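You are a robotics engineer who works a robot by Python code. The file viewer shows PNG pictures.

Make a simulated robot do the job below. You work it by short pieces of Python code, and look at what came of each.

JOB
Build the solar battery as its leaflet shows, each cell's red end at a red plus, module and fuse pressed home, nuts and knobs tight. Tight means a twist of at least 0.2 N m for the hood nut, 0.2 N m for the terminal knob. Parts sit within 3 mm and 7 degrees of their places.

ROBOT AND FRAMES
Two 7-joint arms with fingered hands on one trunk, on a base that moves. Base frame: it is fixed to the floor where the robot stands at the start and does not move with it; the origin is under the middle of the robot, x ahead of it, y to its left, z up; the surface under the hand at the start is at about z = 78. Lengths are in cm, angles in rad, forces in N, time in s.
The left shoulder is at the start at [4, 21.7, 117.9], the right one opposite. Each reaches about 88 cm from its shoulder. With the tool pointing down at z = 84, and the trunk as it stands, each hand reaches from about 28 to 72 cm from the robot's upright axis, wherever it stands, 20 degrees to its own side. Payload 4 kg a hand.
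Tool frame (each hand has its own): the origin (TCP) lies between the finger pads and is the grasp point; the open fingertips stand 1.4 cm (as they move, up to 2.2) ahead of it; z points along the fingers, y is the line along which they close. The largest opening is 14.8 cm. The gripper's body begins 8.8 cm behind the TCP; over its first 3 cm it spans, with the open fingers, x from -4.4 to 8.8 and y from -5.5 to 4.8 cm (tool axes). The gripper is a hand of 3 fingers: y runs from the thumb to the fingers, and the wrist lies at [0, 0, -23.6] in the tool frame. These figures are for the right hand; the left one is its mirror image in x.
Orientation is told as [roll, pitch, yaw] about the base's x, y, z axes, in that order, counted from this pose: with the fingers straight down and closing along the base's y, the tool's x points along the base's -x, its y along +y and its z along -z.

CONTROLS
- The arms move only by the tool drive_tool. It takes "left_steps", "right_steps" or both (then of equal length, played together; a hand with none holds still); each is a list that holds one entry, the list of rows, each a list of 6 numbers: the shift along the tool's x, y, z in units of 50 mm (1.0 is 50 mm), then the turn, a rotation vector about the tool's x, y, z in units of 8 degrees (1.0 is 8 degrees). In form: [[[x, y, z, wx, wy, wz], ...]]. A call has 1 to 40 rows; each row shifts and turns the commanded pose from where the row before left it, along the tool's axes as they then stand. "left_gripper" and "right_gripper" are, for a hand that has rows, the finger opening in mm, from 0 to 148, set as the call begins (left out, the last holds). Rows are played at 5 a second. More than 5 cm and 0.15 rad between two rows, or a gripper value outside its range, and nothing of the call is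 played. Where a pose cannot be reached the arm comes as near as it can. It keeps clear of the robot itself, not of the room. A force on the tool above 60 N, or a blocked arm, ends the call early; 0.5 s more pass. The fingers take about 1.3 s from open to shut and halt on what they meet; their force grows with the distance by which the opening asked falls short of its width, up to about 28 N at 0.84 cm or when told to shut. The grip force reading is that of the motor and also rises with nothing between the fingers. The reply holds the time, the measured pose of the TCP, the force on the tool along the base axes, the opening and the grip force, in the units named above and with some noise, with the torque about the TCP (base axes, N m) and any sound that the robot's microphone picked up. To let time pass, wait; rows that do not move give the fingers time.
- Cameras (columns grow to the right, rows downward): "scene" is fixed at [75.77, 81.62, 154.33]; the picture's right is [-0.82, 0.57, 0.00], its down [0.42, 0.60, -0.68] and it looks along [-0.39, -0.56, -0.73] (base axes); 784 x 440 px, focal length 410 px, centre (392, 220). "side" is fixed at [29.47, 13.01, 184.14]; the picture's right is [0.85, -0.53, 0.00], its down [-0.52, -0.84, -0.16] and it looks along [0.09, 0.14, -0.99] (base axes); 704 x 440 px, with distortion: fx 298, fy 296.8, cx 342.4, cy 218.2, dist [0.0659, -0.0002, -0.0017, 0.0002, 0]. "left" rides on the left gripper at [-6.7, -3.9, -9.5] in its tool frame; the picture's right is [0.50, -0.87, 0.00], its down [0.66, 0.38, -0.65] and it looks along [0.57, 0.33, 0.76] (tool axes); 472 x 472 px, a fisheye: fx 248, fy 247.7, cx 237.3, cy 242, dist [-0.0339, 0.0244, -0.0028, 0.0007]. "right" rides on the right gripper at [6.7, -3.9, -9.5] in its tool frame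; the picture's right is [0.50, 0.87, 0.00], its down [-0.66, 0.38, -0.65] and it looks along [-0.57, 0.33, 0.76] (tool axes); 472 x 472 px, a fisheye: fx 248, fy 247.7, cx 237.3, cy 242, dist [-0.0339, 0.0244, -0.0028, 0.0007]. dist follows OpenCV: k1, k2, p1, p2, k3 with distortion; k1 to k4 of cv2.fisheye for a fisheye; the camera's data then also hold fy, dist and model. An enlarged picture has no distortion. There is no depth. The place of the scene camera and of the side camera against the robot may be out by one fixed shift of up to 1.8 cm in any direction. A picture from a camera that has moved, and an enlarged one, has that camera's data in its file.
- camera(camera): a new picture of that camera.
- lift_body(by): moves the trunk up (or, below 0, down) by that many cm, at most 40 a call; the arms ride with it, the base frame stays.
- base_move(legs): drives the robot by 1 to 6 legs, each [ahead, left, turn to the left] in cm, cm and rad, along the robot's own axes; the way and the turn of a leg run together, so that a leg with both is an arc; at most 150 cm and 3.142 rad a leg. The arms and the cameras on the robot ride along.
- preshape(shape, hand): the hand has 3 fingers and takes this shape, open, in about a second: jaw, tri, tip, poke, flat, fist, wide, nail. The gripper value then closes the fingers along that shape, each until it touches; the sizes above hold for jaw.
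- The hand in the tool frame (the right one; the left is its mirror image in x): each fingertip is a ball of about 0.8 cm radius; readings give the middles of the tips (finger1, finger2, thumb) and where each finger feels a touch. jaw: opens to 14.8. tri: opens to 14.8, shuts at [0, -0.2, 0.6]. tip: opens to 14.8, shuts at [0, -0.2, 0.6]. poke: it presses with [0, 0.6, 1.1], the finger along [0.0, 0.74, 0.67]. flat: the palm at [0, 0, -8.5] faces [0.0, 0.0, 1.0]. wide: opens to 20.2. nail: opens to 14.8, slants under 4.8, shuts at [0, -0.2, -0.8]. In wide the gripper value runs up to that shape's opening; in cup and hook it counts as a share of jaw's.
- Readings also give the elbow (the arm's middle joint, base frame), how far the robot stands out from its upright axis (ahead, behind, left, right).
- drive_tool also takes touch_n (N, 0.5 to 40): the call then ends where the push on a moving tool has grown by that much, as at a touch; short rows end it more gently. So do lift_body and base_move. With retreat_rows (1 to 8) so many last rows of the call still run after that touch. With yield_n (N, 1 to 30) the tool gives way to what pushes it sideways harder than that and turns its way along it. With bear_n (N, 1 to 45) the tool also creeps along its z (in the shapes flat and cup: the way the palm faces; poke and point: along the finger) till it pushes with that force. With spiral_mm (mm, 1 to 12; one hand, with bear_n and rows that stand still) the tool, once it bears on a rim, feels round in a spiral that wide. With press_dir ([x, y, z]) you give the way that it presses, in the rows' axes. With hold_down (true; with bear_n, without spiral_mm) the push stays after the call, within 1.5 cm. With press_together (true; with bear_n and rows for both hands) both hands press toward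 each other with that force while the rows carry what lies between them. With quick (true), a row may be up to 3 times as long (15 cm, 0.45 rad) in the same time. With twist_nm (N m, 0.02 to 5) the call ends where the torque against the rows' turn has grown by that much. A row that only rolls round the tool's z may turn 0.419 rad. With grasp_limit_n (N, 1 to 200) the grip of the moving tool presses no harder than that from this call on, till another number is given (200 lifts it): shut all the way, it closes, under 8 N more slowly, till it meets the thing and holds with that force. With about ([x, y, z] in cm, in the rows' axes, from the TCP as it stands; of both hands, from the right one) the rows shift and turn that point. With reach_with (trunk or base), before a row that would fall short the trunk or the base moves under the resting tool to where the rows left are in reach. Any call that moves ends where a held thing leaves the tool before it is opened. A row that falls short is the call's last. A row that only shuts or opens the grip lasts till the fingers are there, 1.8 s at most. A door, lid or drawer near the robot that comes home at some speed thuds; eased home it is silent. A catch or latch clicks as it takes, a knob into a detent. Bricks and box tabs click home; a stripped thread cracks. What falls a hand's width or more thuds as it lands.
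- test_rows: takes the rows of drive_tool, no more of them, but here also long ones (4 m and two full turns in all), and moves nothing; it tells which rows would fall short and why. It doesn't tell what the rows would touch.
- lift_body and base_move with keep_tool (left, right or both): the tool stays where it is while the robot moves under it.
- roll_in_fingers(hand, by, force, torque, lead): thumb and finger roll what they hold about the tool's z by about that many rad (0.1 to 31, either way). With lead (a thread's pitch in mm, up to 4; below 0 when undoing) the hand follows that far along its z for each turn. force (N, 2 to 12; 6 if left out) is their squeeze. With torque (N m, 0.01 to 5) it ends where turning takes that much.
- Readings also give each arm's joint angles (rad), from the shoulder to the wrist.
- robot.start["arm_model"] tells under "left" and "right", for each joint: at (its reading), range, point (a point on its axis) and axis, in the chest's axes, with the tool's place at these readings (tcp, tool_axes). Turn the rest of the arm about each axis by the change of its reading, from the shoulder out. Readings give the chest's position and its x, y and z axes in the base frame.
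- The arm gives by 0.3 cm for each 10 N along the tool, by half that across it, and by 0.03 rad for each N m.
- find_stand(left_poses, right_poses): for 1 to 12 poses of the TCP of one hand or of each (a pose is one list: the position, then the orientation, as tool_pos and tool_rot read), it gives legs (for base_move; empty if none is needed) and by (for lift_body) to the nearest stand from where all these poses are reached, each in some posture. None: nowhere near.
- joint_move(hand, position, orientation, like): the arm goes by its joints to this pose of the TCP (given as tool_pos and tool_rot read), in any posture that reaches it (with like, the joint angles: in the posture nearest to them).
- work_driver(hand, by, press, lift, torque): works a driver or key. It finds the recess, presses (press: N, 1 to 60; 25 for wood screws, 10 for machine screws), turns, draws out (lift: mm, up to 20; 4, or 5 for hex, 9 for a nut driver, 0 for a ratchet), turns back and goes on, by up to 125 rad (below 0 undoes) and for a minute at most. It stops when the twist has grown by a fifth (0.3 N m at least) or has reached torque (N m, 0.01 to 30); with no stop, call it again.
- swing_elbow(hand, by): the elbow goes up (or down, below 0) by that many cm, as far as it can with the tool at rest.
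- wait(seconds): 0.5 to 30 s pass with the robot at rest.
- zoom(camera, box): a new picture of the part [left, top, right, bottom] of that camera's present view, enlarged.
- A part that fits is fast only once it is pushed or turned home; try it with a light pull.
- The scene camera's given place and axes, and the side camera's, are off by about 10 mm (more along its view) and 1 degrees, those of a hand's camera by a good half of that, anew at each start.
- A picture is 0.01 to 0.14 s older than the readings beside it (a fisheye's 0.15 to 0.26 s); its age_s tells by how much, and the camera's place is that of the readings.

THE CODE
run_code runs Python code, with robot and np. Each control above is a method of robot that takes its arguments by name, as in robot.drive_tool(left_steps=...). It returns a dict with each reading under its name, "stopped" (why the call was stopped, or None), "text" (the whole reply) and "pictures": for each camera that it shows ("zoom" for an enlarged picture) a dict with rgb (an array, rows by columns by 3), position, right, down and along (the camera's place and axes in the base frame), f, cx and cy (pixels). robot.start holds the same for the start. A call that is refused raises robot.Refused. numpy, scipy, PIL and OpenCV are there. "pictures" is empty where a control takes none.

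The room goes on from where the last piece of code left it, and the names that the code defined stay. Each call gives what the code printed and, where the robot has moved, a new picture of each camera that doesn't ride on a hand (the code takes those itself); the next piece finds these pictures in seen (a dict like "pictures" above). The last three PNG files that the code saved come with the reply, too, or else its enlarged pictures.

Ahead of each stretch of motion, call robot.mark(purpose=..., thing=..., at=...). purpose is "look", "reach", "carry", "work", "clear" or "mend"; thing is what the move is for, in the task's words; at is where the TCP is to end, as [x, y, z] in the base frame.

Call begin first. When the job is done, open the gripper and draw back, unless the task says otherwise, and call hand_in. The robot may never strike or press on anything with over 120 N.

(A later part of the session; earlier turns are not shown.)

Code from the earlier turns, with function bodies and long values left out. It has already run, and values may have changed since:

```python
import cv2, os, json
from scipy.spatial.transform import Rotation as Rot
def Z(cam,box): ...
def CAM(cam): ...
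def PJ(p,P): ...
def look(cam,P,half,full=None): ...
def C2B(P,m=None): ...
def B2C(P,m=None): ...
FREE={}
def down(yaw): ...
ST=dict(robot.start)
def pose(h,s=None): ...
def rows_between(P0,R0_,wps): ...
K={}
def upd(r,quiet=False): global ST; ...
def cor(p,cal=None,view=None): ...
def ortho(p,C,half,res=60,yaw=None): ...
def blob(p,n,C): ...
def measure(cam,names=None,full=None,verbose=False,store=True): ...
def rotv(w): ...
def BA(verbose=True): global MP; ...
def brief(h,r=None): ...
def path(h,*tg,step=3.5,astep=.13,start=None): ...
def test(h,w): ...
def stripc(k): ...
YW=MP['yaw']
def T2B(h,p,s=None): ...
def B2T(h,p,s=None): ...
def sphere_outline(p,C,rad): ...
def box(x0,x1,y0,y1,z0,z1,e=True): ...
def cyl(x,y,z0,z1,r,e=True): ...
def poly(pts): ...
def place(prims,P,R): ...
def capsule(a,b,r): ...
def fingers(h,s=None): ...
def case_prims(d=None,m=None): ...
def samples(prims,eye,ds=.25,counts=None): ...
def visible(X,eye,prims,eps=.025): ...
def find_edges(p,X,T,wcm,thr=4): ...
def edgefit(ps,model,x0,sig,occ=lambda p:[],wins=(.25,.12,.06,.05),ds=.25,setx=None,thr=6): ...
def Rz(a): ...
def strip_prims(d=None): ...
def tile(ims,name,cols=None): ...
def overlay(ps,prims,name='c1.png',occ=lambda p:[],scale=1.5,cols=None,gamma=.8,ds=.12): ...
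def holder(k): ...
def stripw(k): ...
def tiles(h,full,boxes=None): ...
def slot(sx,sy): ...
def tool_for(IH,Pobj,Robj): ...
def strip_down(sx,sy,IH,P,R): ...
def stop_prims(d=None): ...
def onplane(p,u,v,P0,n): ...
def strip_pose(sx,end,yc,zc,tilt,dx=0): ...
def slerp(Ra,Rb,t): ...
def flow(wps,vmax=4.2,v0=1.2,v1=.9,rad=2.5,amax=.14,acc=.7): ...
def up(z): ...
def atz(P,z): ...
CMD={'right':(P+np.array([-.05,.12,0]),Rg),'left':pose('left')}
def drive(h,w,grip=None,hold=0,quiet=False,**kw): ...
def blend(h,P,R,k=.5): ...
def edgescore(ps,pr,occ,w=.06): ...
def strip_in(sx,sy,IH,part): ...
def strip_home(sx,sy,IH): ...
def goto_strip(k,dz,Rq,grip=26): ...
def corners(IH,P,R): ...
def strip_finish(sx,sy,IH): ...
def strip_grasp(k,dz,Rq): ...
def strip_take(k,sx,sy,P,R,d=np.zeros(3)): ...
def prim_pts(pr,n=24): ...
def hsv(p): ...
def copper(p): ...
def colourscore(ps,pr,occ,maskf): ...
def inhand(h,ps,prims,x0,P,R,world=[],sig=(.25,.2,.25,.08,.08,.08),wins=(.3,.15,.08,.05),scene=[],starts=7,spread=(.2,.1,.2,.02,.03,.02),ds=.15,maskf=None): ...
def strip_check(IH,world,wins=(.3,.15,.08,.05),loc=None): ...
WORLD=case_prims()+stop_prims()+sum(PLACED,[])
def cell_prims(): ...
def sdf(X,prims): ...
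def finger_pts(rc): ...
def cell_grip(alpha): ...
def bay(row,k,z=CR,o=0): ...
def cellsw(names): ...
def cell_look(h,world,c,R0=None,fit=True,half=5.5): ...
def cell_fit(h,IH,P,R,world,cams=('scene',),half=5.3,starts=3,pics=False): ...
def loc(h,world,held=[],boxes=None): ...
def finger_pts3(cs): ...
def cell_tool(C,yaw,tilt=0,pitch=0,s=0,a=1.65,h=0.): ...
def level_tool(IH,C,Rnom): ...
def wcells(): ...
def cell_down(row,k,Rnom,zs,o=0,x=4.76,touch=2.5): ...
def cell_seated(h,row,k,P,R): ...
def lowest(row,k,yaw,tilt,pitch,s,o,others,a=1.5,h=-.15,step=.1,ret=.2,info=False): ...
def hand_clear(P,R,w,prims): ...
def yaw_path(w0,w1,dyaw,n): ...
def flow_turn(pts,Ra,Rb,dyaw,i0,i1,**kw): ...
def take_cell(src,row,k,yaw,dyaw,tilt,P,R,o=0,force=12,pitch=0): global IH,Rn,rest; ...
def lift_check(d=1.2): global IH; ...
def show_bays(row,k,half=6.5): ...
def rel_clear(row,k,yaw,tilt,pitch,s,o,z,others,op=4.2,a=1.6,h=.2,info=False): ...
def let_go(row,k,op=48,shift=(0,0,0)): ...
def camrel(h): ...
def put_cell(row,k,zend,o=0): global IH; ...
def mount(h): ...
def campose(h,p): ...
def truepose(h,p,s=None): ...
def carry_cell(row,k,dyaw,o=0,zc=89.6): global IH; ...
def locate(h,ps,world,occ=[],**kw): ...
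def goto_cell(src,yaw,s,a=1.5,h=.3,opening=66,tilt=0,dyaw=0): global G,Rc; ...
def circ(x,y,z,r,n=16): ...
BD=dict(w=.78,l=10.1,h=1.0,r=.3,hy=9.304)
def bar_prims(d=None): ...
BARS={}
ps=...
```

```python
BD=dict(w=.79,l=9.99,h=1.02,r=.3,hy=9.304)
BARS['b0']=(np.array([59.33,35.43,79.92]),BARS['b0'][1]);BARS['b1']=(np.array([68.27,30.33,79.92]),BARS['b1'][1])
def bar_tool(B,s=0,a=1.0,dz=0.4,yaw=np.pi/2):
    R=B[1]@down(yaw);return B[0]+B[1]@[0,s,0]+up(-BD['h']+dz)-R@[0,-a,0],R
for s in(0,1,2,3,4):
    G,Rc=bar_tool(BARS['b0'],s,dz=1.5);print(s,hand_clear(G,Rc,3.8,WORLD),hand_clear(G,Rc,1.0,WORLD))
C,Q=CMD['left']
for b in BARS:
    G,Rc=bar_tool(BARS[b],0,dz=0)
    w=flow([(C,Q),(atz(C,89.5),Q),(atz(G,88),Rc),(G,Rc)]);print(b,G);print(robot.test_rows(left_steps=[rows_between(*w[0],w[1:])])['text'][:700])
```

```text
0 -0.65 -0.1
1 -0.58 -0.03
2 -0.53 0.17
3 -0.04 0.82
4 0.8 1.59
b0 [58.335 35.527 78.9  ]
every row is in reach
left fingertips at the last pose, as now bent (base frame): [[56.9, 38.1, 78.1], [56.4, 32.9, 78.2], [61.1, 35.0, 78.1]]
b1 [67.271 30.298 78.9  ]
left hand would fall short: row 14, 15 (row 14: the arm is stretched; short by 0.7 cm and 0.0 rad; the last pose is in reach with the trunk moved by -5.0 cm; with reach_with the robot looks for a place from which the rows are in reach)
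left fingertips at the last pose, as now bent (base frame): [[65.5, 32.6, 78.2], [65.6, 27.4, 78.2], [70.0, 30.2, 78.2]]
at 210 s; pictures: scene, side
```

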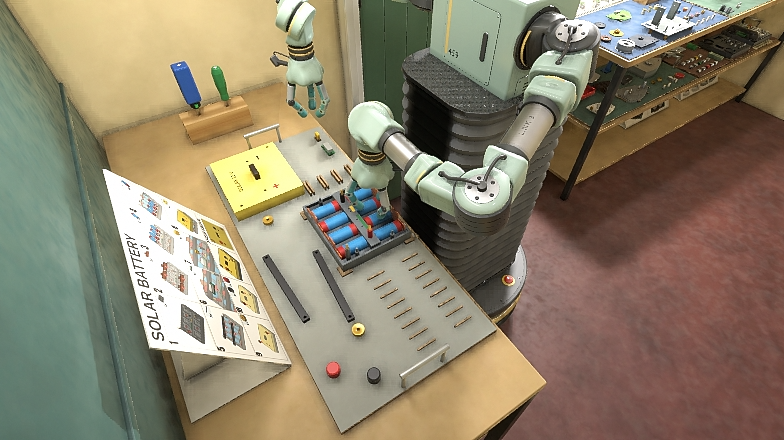

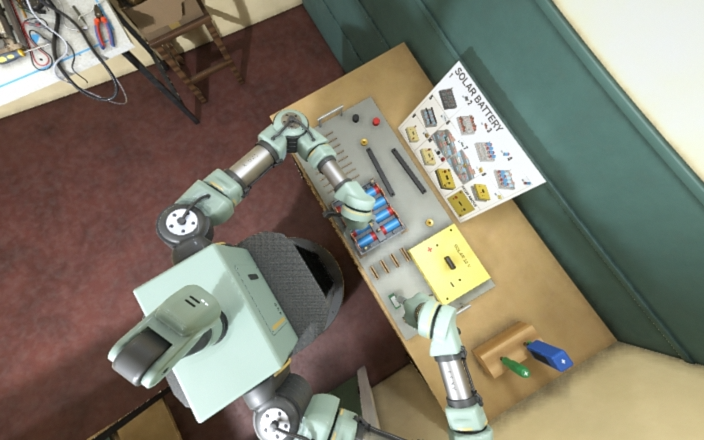

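```python
G,Rc=bar_tool(BARS['b0'],3.6,dz=0.4);C,Q=CMD['left']
b=np.array([-.06,-.1,0])
w=flow_turn([C,atz(C,89.5),atz(G-b,89.2)],Q,Rc,-np.pi/2,1,2,v0=1,v1=1.2,rad=2.2)
n=[i for i,(p,_) in enumerate(w) if p[2]>87.3][0]
if test('left',w):
    robot.mark(purpose='clear',thing='cell',at=list(map(float,w[n][0])))
    drive('left',w[:n+1],quiet=True)
    robot.mark(purpose='reach',thing='bar',at=list(map(float,G)))
    drive('left',w[n:]);CMD['left']=(CMD['left'][0]+b,CMD['left'][1])
    upd(robot.preshape(shape='nail',hand='left'),True);brief('left')
    def wbars(names):return sum([place(bar_prims(),*BARS[k]) for k in names],[])
    P,R=loc('left',wcells()+wbars(BARS));blend('left',P,R,.6)
    overlay([CAM('left'),look('scene',P,11)],wcells()+wbars(BARS),occ=lambda p:fingers('left'),scale=1.5,ds=.3)
```

```text
every row is in reach
left t 214.6 pos [58.52, 38.91, 89.16] rot [0.01, 0.003, 1.473] F [0.5, 0.2, -0.5] T [0.01, 0.0, 0.0] open 4.37 grip 0.1 stopped None
    left_fingertips: [[-2.55, 1.52, 0.63], [2.59, 1.47, 0.51], [0.0, -2.93, 0.56]]
    left_joint angles: [1.567, 0.559, -1.728, 1.34, -2.047, 1.7, 0.166]
    left joints allow a turn about the tool's z of: [3.142, -3.142]
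    err [-0.22 -0.3  -0.04] [-0.002  0.01  -0.   ] rows 12
left t 215.5 pos [58.51, 39.04, 89.02] rot [0.008, 0.003, 1.475] F [0.0, -0.9, 0.0] T [0.05, 0.01, -0.01] open 14.48 grip 0.1 stopped None
    left_fingertips: [[-7.01, 4.06, 0.64], [6.97, 3.96, 0.66], [0.01, -8.09, 0.73]]
    left_joint angles: [1.566, 0.557, -1.728, 1.339, -2.049, 1.698, 0.166]
located [58.768 39.037 89.028] [0.008 0.003 1.472] vs reading [ 0.26 -0.    0.01] n 2318 inl 0.55 [852, 849, 804, 767, 758, 751]
true - cmd [ 0.08 -0.07 -0.17] [-0.002  0.009 -0.001]
at 215 s; pictures: scene, side, c1.png
```

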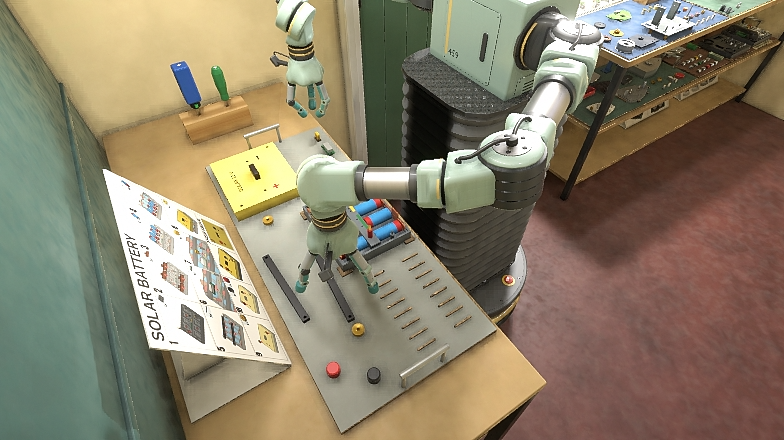

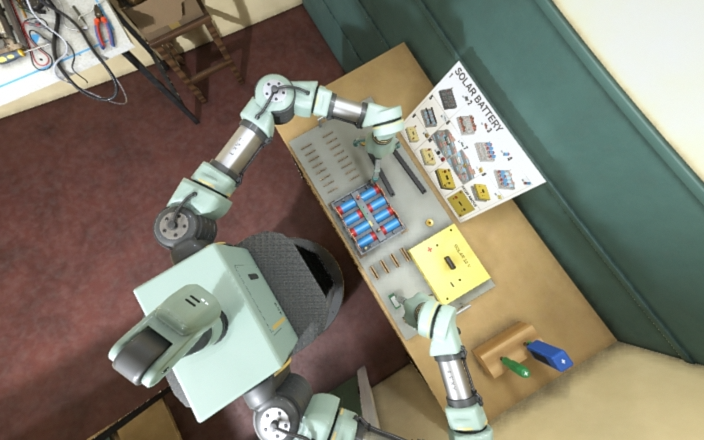

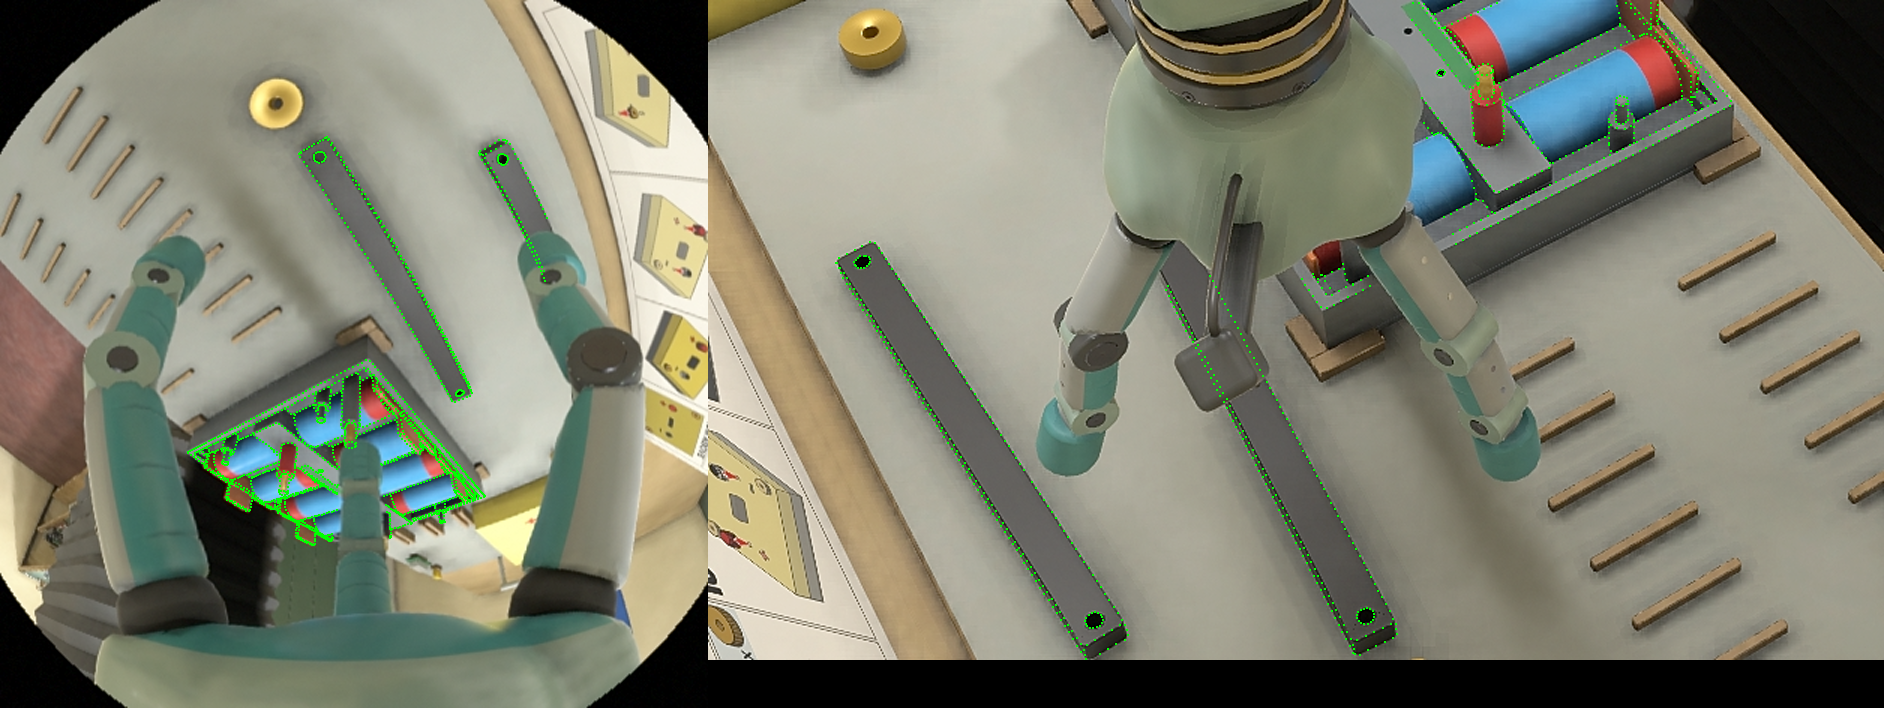

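```python
K['nutL_top']=look('left',FREE['nutL'],2.5)
C,Q=CMD['left'];Hv=atz(G,82.2)
w=[(C,Q)]+[(C+(Hv-C)*t,slerp(Q,Rc,min(1,2*t))) for t in(.03,.1,.22,.42,.65,.85,1)]
drive('left',w,grip=36,hold=2)
P,R=loc('left',wcells()+wbars(BARS));blend('left',P,R,.6)
overlay([look('left',P,4.5),look('scene',P,5.5),look('side',P,5.5)],wcells()+wbars(BARS),occ=lambda p:fingers('left'),scale=1.25,cols=2)
```

```text
left t 217.9 pos [58.58, 39.0, 82.2] rot [-0.001, 0.001, 1.476] F [-0.1, -0.5, 0.2] T [-0.01, -0.01, 0.01] open 3.64 grip 0.0 stopped None
    left_mean force: [0.1, 0.08, -0.24]
    left_fingertips: [[-2.21, 1.23, -0.85], [2.15, 1.25, -0.79], [0.01, -3.04, -0.68]]
    left_joint angles: [1.436, 0.536, -1.726, 1.288, -2.089, 1.573, 0.209]
    left joints allow a turn about the tool's z of: [3.142, -3.142]
    err [-0.1  -0.11  0.  ] [-0.001 -0.001  0.003] rows 9
located [58.782 39.04  82.084] [-0.002  0.002  1.473] vs reading [ 0.2   0.04 -0.12] n 855 inl 0.79 [415, 405, 403, 401, 392, 389]
true - cmd [ 0.1  -0.07 -0.12] [-0.003 -0.002 -0.   ]
at 218 s; pictures: scene, side, c1.png
```

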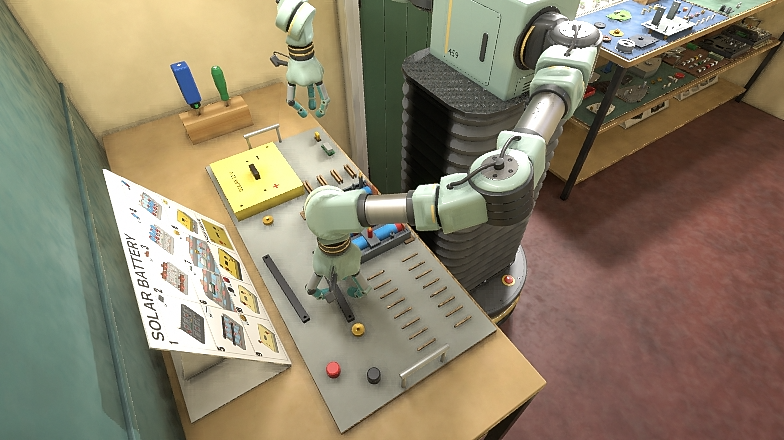

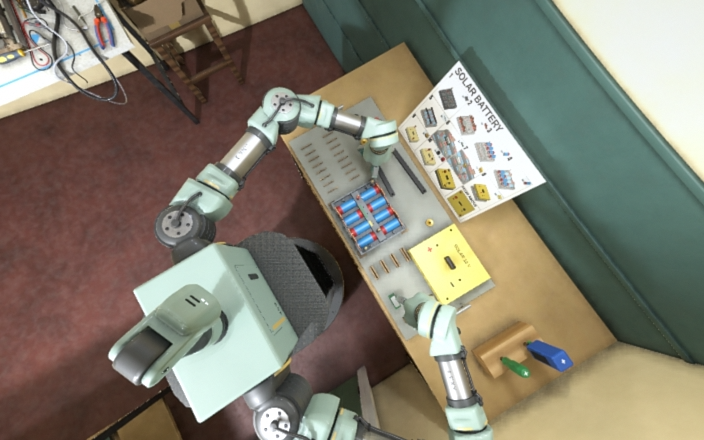

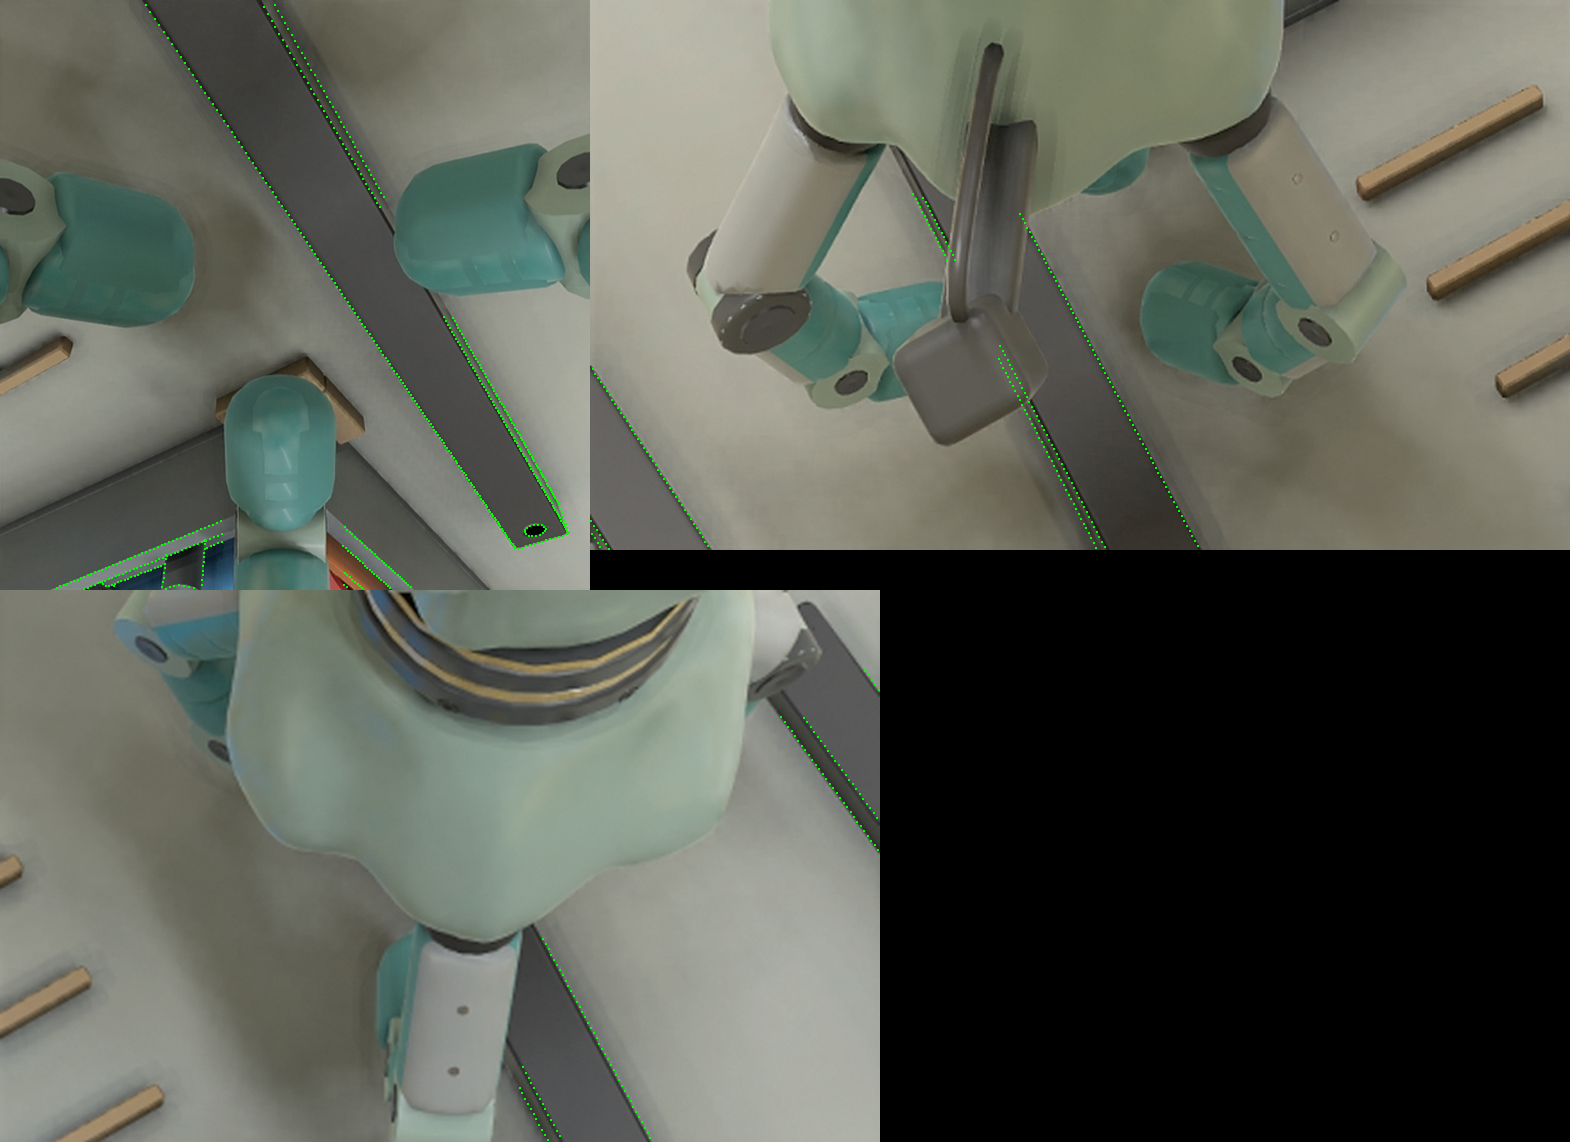

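```python
a=look('scene',P,5.5);q=cor(a)
def ray(p,uv):
    q=cor(p);d=q['along']+q['right']*(uv[0]-p['cx'])/p['f']+q['down']*(uv[1]-p['cy'])/p['f'];return q['position'],d/np.linalg.norm(d)
def onplane(p,uv,X0,n):
    o,d=ray(p,uv);return o+d*((X0-o)@n)/(d@n)
for nm,u,pts in(('finger',np.array([-.866,.5,0]),[(1247,370),(1314,332),(1185,315)]),('thumb',np.array([0,-1.,0]),[(851,382),(762,320)])):
    U=R@u;n=np.cross(U,R[:,2]);n*=np.sign(n@(q['position']-P))
    for i,pt in enumerate(pts):
        X=onplane(a,((pt[0]-590)/1.25,pt[1]/1.25),P+n*(.8 if i<2 else 0),n);print(nm,'r %.2f z %.2f'%((X-P)@U,(X-P)@R[:,2]))
```

```text
finger r 4.64 z -1.66
finger r 6.33 z -4.49
finger r 2.57 z -0.73
thumb r 4.97 z -1.17
thumb r 6.27 z -4.41
at 218 s; pictures: 1096_zoom.png
```

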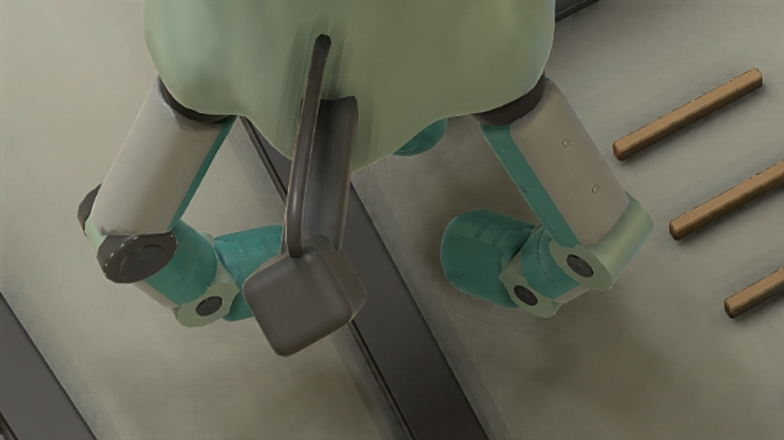

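```python
def nail_pts(rf,rt):
    out=[]
    for u,r in((np.array([-.866,.5,0]),rf),(np.array([.866,.5,0]),rf),(np.array([0,-1.,0]),rt)):
        T=np.array([r,-.8]);D=T+[2.1,-.8];B=np.array([3.9,-8.9]);d=np.linalg.norm(D-B);L1,L2=5.06,3.3
        aa=(L1*L1-L2*L2+d*d)/(2*d);hh=np.sqrt(max(L1*L1-aa*aa,0));e=(D-B)/d;J=B+aa*e+hh*np.array([e[1],-e[0]])
        out+=[u*q[0]+up(q[1]) for q in list(np.linspace(T,D,5))+list(np.linspace(D,J,7))+list(np.linspace(J,B,6))]
    return np.array(out)
def nail_clear(P,R,rf,rt,W,info=True):
    X=nail_pts(rf,rt)@R.T+P;d,who=sdf(X,W);j=d.argmin()
    if info:print('clear %.2f'%(d[j]-.85),'at',B2C(X[j]).round(1),'by',B2C(W[who[j]][1]).round(1))
    return d[j]-.85
_fingers_jaw=fingers
def fingers(h,s=None):
    s=s or ST
    if s[h+'_shape']!='nail' or s[h+'_fingertips'][0][2]>0:return _fingers_jaw(h,s)
    out=[]
    for t in s[h+'_fingertips']:
        t=np.array(t);r=np.hypot(*t[:2]);u=np.array([t[0],t[1],0])/r
        T=np.array([r,t[2]]);D=T+[2.1,-.8];B=np.array([3.9,-8.9]);d=np.linalg.norm(D-B);L1,L2=5.06,3.3
        aa=(L1*L1-L2*L2+d*d)/(2*d);hh=np.sqrt(max(L1*L1-aa*aa,0));e=(D-B)/d;J=B+aa*e+hh*np.array([e[1],-e[0]]);f=lambda q:u*q[0]+up(q[1])
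        out+=[capsule(f(B),f(J),1.3),capsule(f(J),f(D),1.1),capsule(f(D),f(T),1.05)]
    out.append(cyl(0,0,-24,-9,4.6,False))
    return place(out,*pose(h,s))
print(ST['left_shape'])
G,Rc=bar_tool(BARS['b0'],4.6,a=.97,dz=0.05);nail_clear(G,Rc,2.5,3.04,WORLD);nail_clear(G,Rc,2.5,3.04,wbars(['b0']));nail_clear(G,Rc,2.5,3.04,[cyl(60.33,48.23,78.9,80.25,1.27)])
C,Q=CMD['left']
w=[(C,Q),(atz(G,81.7)+(C-G)*[.4,.4,0],Rc),(atz(G,81),Rc),(atz(G,80.4),Rc),(atz(G,79.9),Rc),(atz(G,79.5),Rc)]+[(atz(G,z),Rc) for z in(79.25,79.05,78.85,78.65,78.45)]
drive('left',w,touch_n=2.5)
P,R=loc('left',wcells()+wbars(BARS));print('bar in tool',R.T@(BARS['b0'][0]-P))
overlay([look('left',P,4.5),look('scene',P,5.5)],wcells()+wbars(BARS),occ=lambda p:fingers('left'),scale=1.4,cols=2)
```

```text
nail
clear 0.56 at [ 8.8 11.9  3.1] by [8.9 0.  1. ]
clear 0.43 at [15.1 16.4  0.4] by [12.7 12.   0.1]
clear 3.06 at [ 9.9 21.   1.7] by [13.3 24.8  0.2]
left t 220.6 pos [58.47, 40.04, 78.92] rot [0.001, 0.001, 1.476] F [-0.8, -0.5, 1.6] T [0.0, 0.0, -0.03] open 3.67 grip 0.0 stopped stopped in row 10 (left hand): the force on the tool changed by as much as was asked; the commanded pose now lies on the row's line, as far along as the tool got
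    left_fingertips: [[-2.23, 1.26, -0.91], [2.18, 1.36, -0.91], [0.03, -2.53, -0.85]]
    left_touch: [-, -, [0.06, -2.51, -0.03]]
    left_joint angles: [1.379, 0.536, -1.726, 1.239, -2.093, 1.513, 0.192]
    left joints allow a turn about the tool's z of: [3.142, -3.142]
    stopped in row 10 (left hand): the force on the tool changed by as much as was asked; the commanded pose now lies on the row's line, as far along as the tool got
    err [-0.34 -0.06  0.  ] [-0.001  0.001  0.003] rows 10
located [58.802 40.082 78.793] [-0.003  0.007  1.47 ] vs reading [ 0.33  0.04 -0.13] n 480 inl 0.84 [229, 224, 221, 220, 216, 187]
bar in tool [ 4.583 -0.995 -1.093]
at 221 s; pictures: scene, side, c1.png
```

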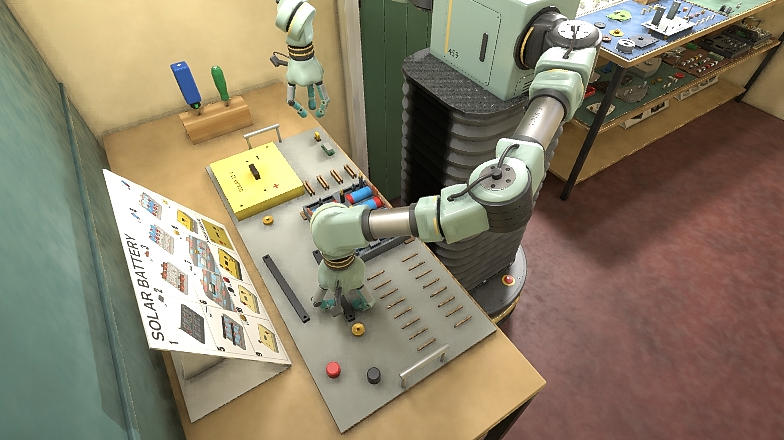

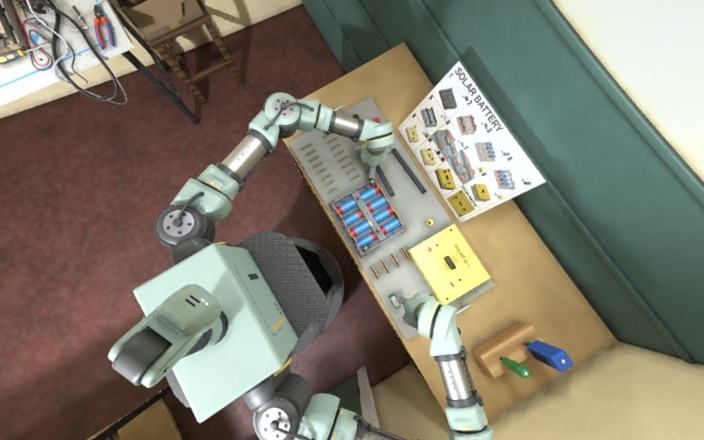

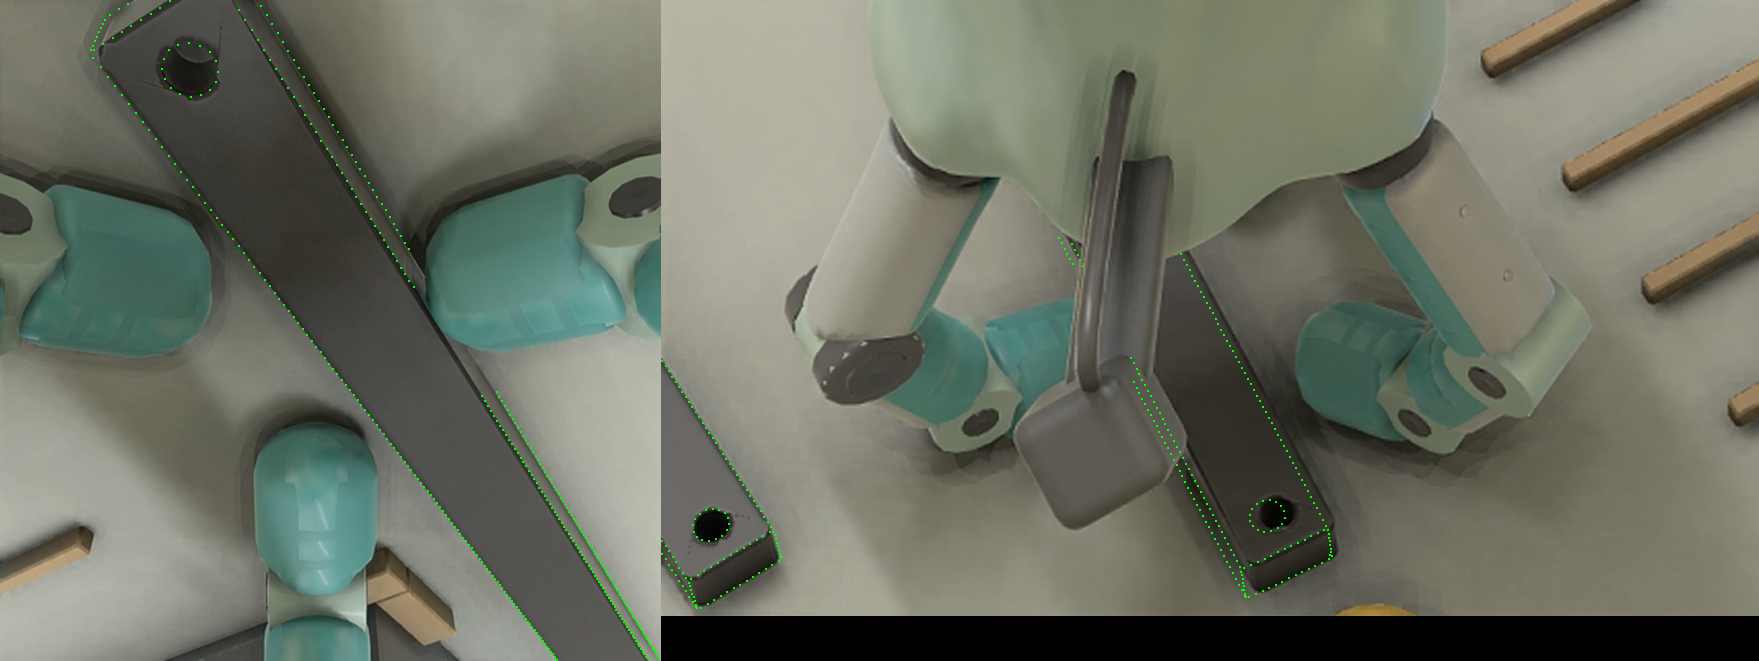

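```python
r=upd(robot.drive_tool(left_steps=[[[0.]*6]*8],left_gripper=0,grasp_limit_n=14,bear_n=3),True);brief('left')
for i in range(3):
    if ST['left_finger_force']>10:break
    upd(robot.wait(seconds=.5),True);brief('left')
def barmask(p):
    h=cv2.cvtColor(p['rgb'],cv2.COLOR_RGB2HSV).astype(int);return (h[...,1]<60)&(h[...,2]<105)
P,R=loc('left',wcells()+wbars(['b1']))
overlay([look('left',P,4.5),look('scene',P,5.5)],wcells()+wbars(BARS),occ=lambda p:fingers('left'),scale=1.4,cols=2)
```

```text
left t 223.2 pos [58.49, 39.98, 78.98] rot [-0.001, 0.001, 1.474] F [-1.0, -0.2, 1.9] T [0.0, 0.01, -0.02] open 1.4 grip 13.9 stopped None
    left_mean force: [-0.61, 1.39, 2.92]
    left_fingertips: [[-0.36, 0.71, -0.95], [0.92, 0.65, -1.07], [0.0, -1.98, -0.85]]
    left_touch: [[-0.1, 0.29, -0.51], -, [-0.01, -1.44, -0.83]]
    left_joint angles: [1.379, 0.536, -1.726, 1.237, -2.093, 1.513, 0.192]
    left joints allow a turn about the tool's z of: [3.142, -3.142]
located [58.747 40.119 78.897] [-0.003  0.002  1.473] vs reading [ 0.26  0.14 -0.08] n 95 inl 0.93 [54, 54, 53, 53, 52, 51]
at 223 s; pictures: scene, side, c1.png
```

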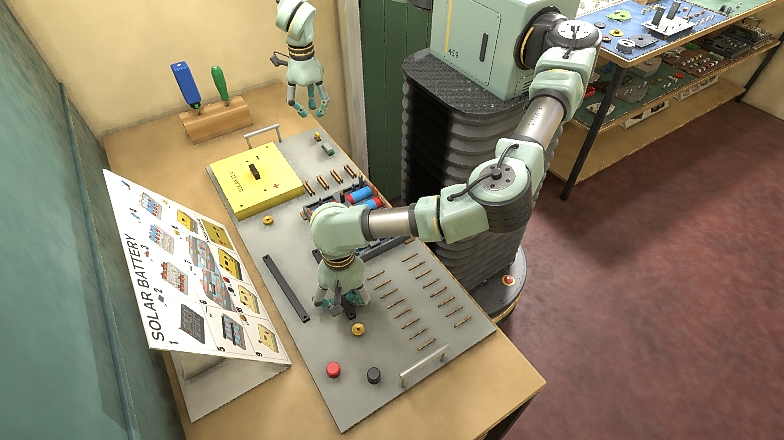

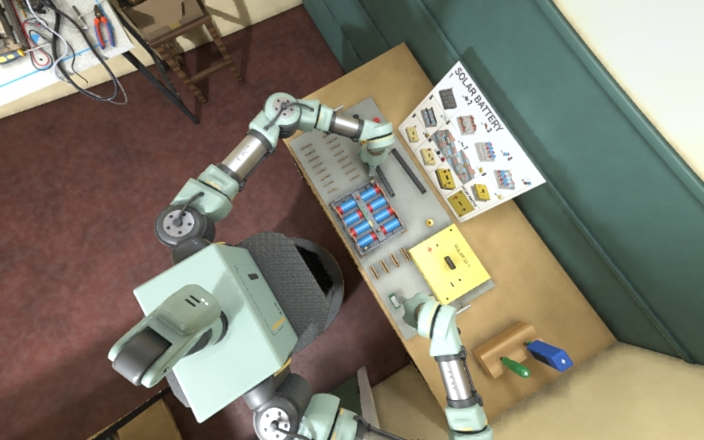

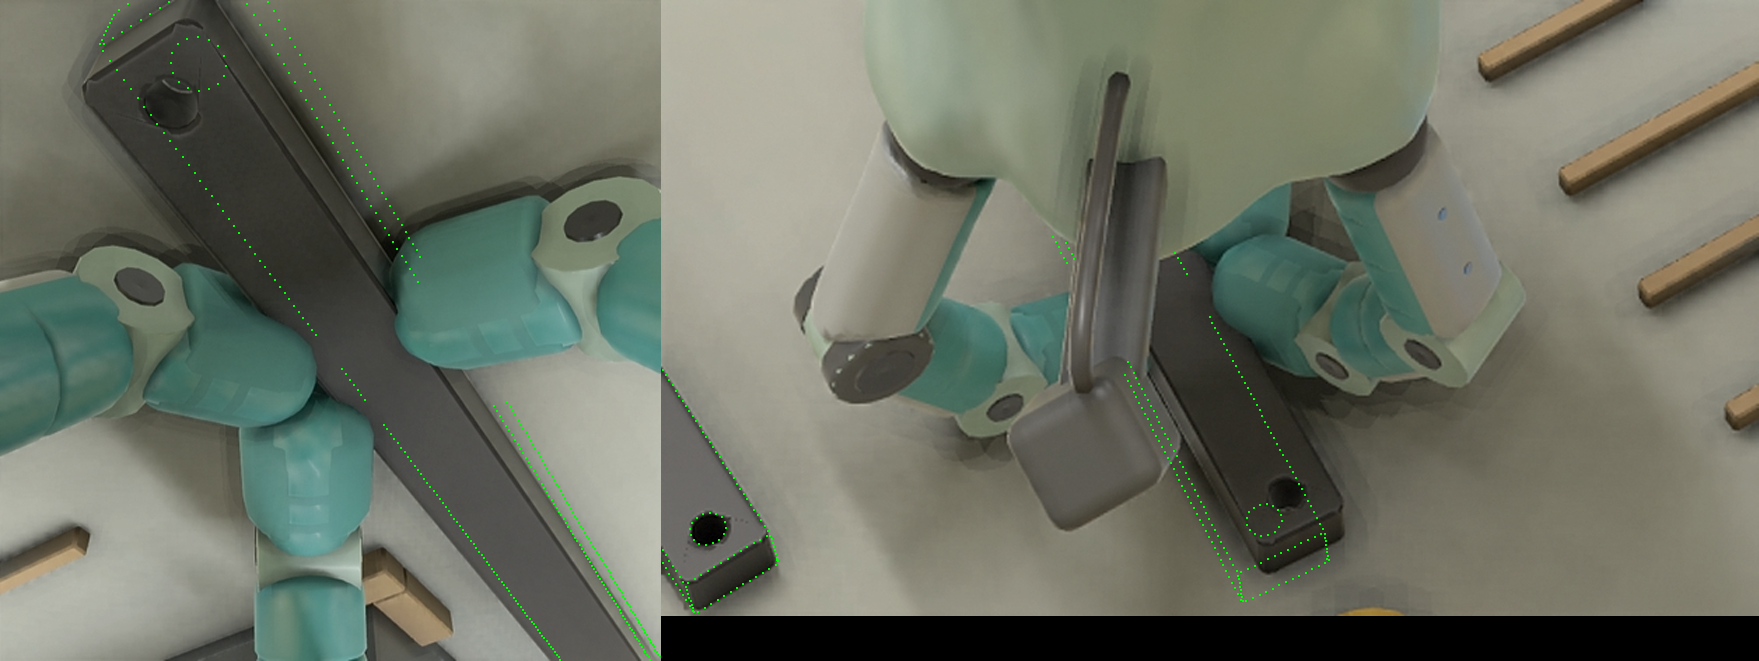

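```python
blend('left',P,R,.8)
IHb=(R.T@(BARS['b0'][0]-P)+[0,.35,-.2],R.T@BARS['b0'][1])
def bar_fit(IH,P,R,world,cams=('scene','side'),starts=4,spread=(.2,.12,.15,.03,.015,.015),pic=True,sig=(.3,.25,.25,.12,.08,.08)):
    Pb,Rb=P+R@IH[0],R@IH[1];ends=[Pb+Rb@[0,s*8.6,-.3] for s in(1,-1)];Lf=CAM('left');js=[]
    for e in ends:
        uv=PJ(Lf,e[None])[0]
        if np.hypot(*(uv-[237,242]))<262 and 5<uv.min() and uv.max()<467:js.append(look('left',e,2.4,Lf))
    js.append(look('left',Pb,4.5,Lf))
    sc=[look(c,e,2.6) for c in cams for e in ends]
    IH,pr=inhand('left',js,bar_prims(),IH,P,R,world,scene=sc,starts=starts,sig=sig,spread=spread,ds=.12,wins=(.3,.15,.08,.05))
    Pb,Rb=P+R@IH[0],R@IH[1]
    print('holes (bottom) in case',[B2C(Pb+Rb@[0,s*BD['hy'],-BD['h']]).round(2) for s in(1,-1)],'rot',np.degrees(Rot.from_matrix(Rz(-YW)@Rb).as_rotvec()).round(2))
    if pic:overlay(js+sc,pr+world,occ=lambda p:fingers('left'),scale=.85,cols=3)
    return IH
robot.mark(purpose='carry',thing='bar',at=list(map(float,C2B([-5.5,4.6,3.3]))))
C,Q=CMD['left']
drive('left',[(C,Q),(C+up(.6),Q),(C+up(1.4),Q),(C+up(2.2),Q)],hold=2)
P,R=loc('left',wcells()+wbars(['b1']),(bar_prims(),IHb))
IHb=bar_fit(IHb,P,R,wcells(),spread=(.2,.15,.3,.06,.04,.02),starts=6)
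```

```text
true - cmd [-0.06  0.02 -0.02] [-0.002 -0.003 -0.   ]
left t 224.7 pos [58.68, 40.11, 81.14] rot [-0.001, 0.001, 1.476] F [0.3, 0.4, -0.8] T [-0.03, -0.01, -0.02] open 1.34 grip 14.1 stopped None
    left_mean force: [0.0, 0.3, -0.19]
    left_fingertips: [[-0.33, 0.59, -0.93], [0.92, 0.65, -1.07], [0.05, -2.16, -0.83]]
    left_touch: [[-0.19, 0.19, -0.46], [0.49, 0.42, -0.63], [0.01, -1.63, -0.71]]
    left_joint angles: [1.419, 0.548, -1.73, 1.271, -2.087, 1.55, 0.19]
    left joints allow a turn about the tool's z of: [3.142, -3.142]
    err [-0.08 -0.01  0.04] [0.    0.001 0.003] rows 5
located [58.794 40.198 81.062] [-0.004 -0.001  1.474] vs reading [ 0.11  0.09 -0.08] n 232 inl 0.85 [111, 110, 110, 109, 106, 81]
in hand [ 4.848 -0.772 -0.868] deg [ 2.65 -2.15 -1.23] n 1106 scores [0.85, 0.83, 0.46, 0.46, 0.46, 0.42, 0.42, 0.41] sd [0.007 0.003 0.009] [0.21 0.05 0.02]
holes (bottom) in case [array([12.94, 21.18,  1.92]), array([12.07,  2.6 ,  1.18])] rot [ 2.2  -2.77 -2.66]
at 225 s; pictures: scene, side, c1.png
```

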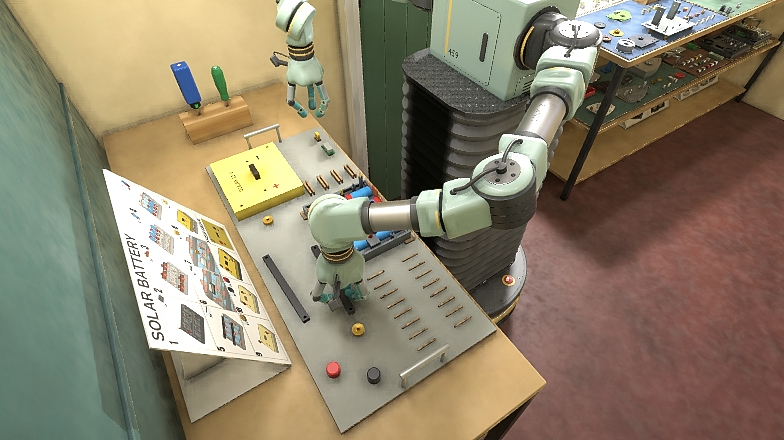

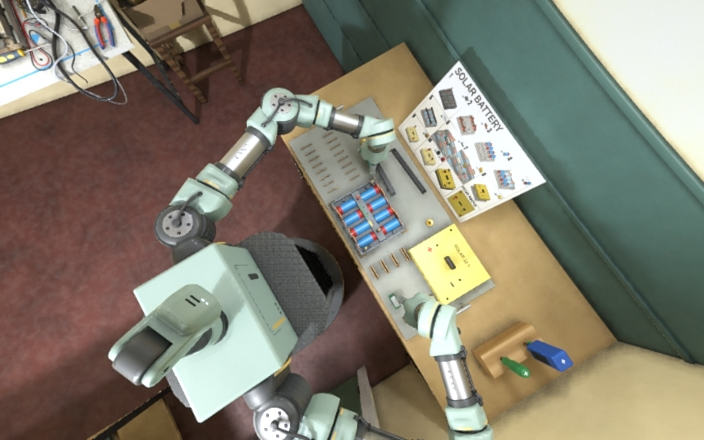

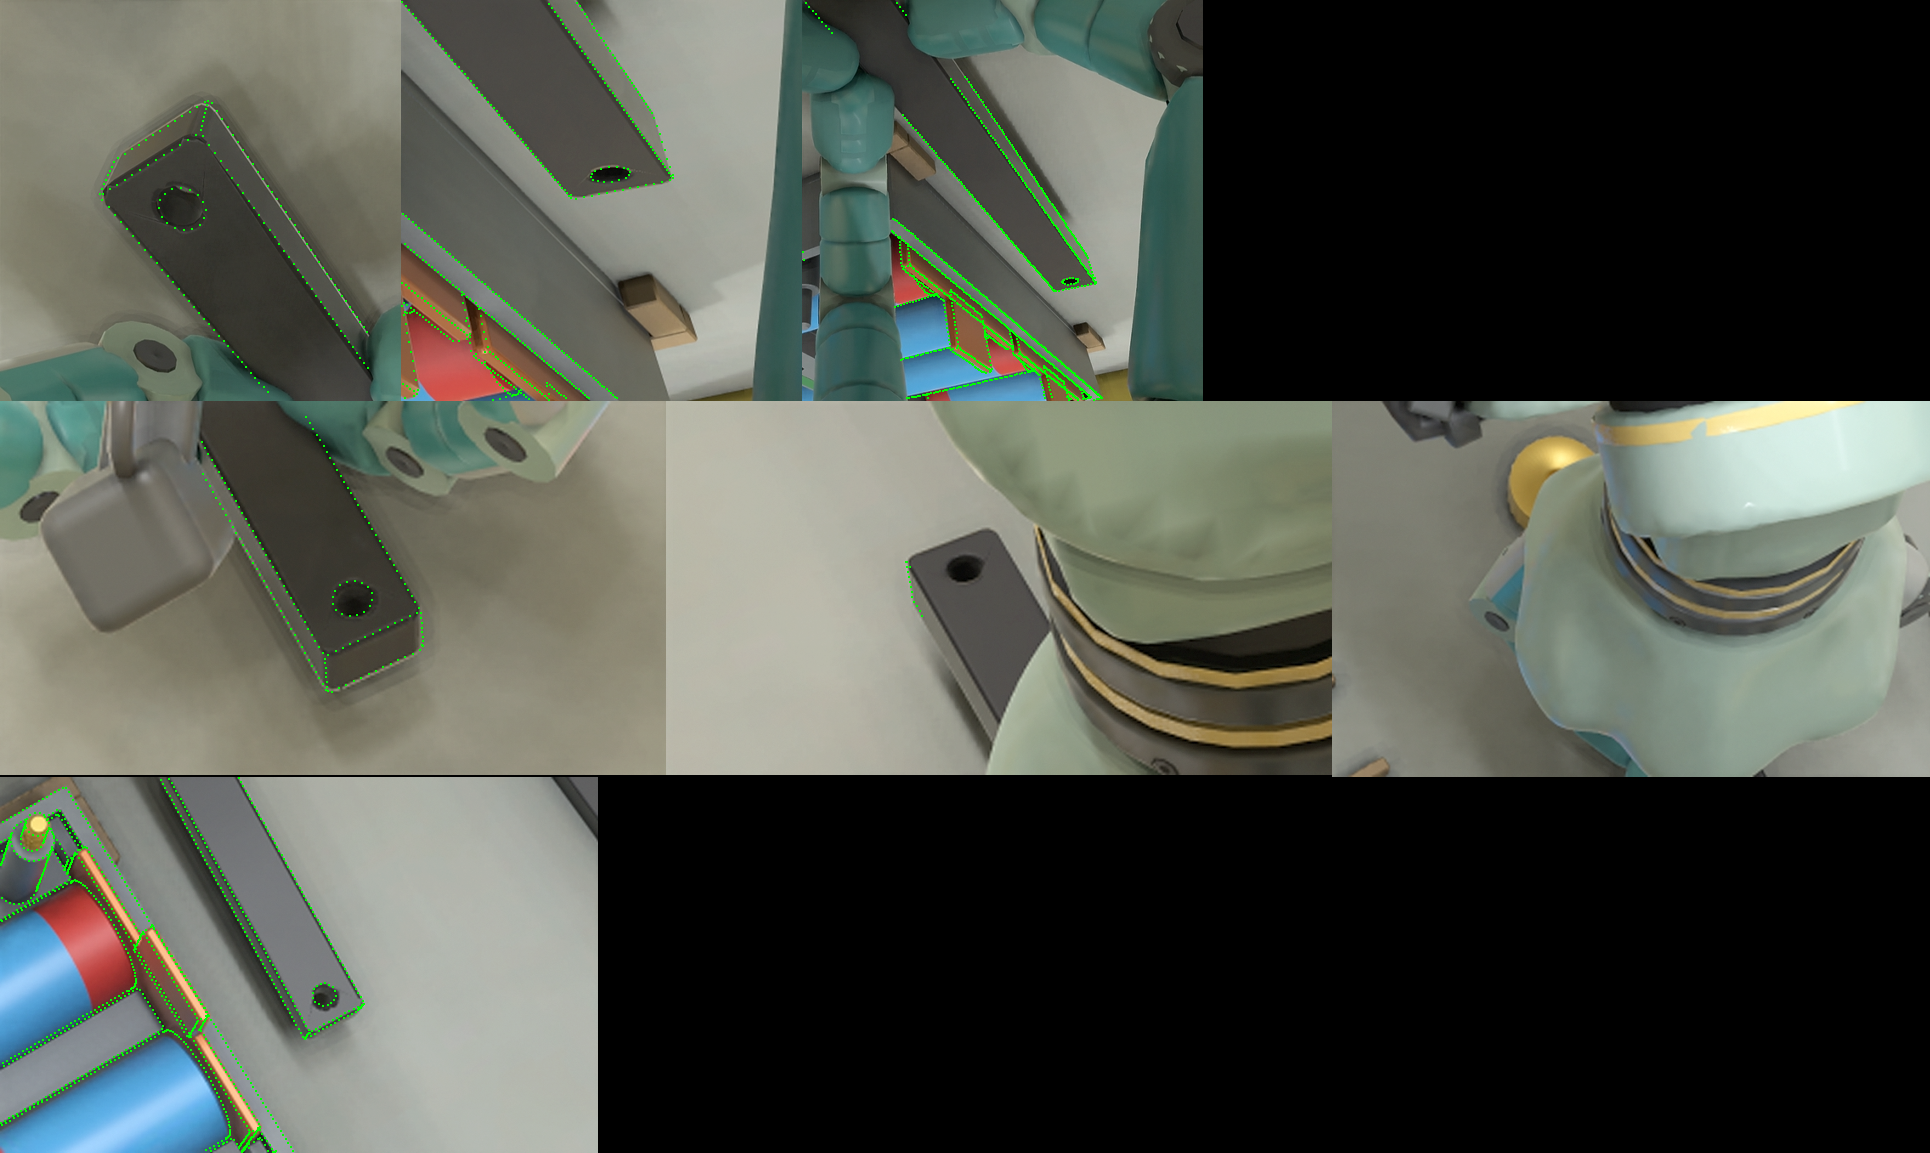

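```python
def bar_at(x,zb,dy=0,pitch=0):return C2B([x,dy,zb+BD['h']]),Rz(YW)@rotv([pitch,0,0])
C,Q=CMD['left'];Tg,Rt=tool_for(IHb,*bar_at(-4.706,4.95))
w=flow([(C,Q),(atz(C,88.3),slerp(Q,Rt,.5)),(atz(Tg,88.3),Rt),(Tg,Rt)],v0=.9,v1=.6,vmax=3.4,rad=1.6)
if test('left',w):
    drive('left',w,hold=2)
    P,R=loc('left',wcells()+wbars(['b1']),(bar_prims(),IHb));IHb=bar_fit(IHb,P,R,wcells());blend('left',P,R,.75)
```

```text
every row is in reach
left t 227.6 pos [40.94, 28.72, 84.25] rot [0.047, 0.037, 1.522] F [-0.1, 0.3, 0.3] T [0.03, 0.01, 0.05] open 1.33 grip 14.2 stopped None
    left_mean force: [0.52, 0.08, -0.23]
    left_fingertips: [[-0.44, 0.71, -0.89], [0.92, 0.65, -1.07], [-0.01, -1.91, -0.74]]
    left_touch: [[-0.08, 0.36, -0.58], -, [0.11, -1.56, -0.71]]
    left_joint angles: [1.412, 0.567, -1.696, 2.016, -2.248, 1.691, 0.902]
    left joints allow a turn about the tool's z of: [4.189, -2.618]
    err [-0.1  -0.04 -0.05] [0.003 0.004 0.   ] rows 14
located [41.13  28.541 84.619] [0.047 0.037 1.523] vs reading [ 0.19 -0.18  0.37] n 1930 inl 0.71 [790, 757, 737, 638, 585, 483]
in hand [ 4.946 -0.746 -0.481] deg [ 1.42 -0.4  -1.24] n 892 scores [0.56, 0.5, 0.42, 0.39, 0.38, 0.36, 0.35, 0.33] sd [0.009 0.004 0.012] [0.23 0.07 0.03]
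holes (bottom) in case [array([-4.84,  8.98,  4.96]), array([-4.42, -9.62,  4.78])] rot [ 0.57 -1.13  1.37]
true - cmd [ 0.09 -0.22  0.31] [0.003 0.004 0.002]
at 228 s; pictures: scene, side, c1.png
```

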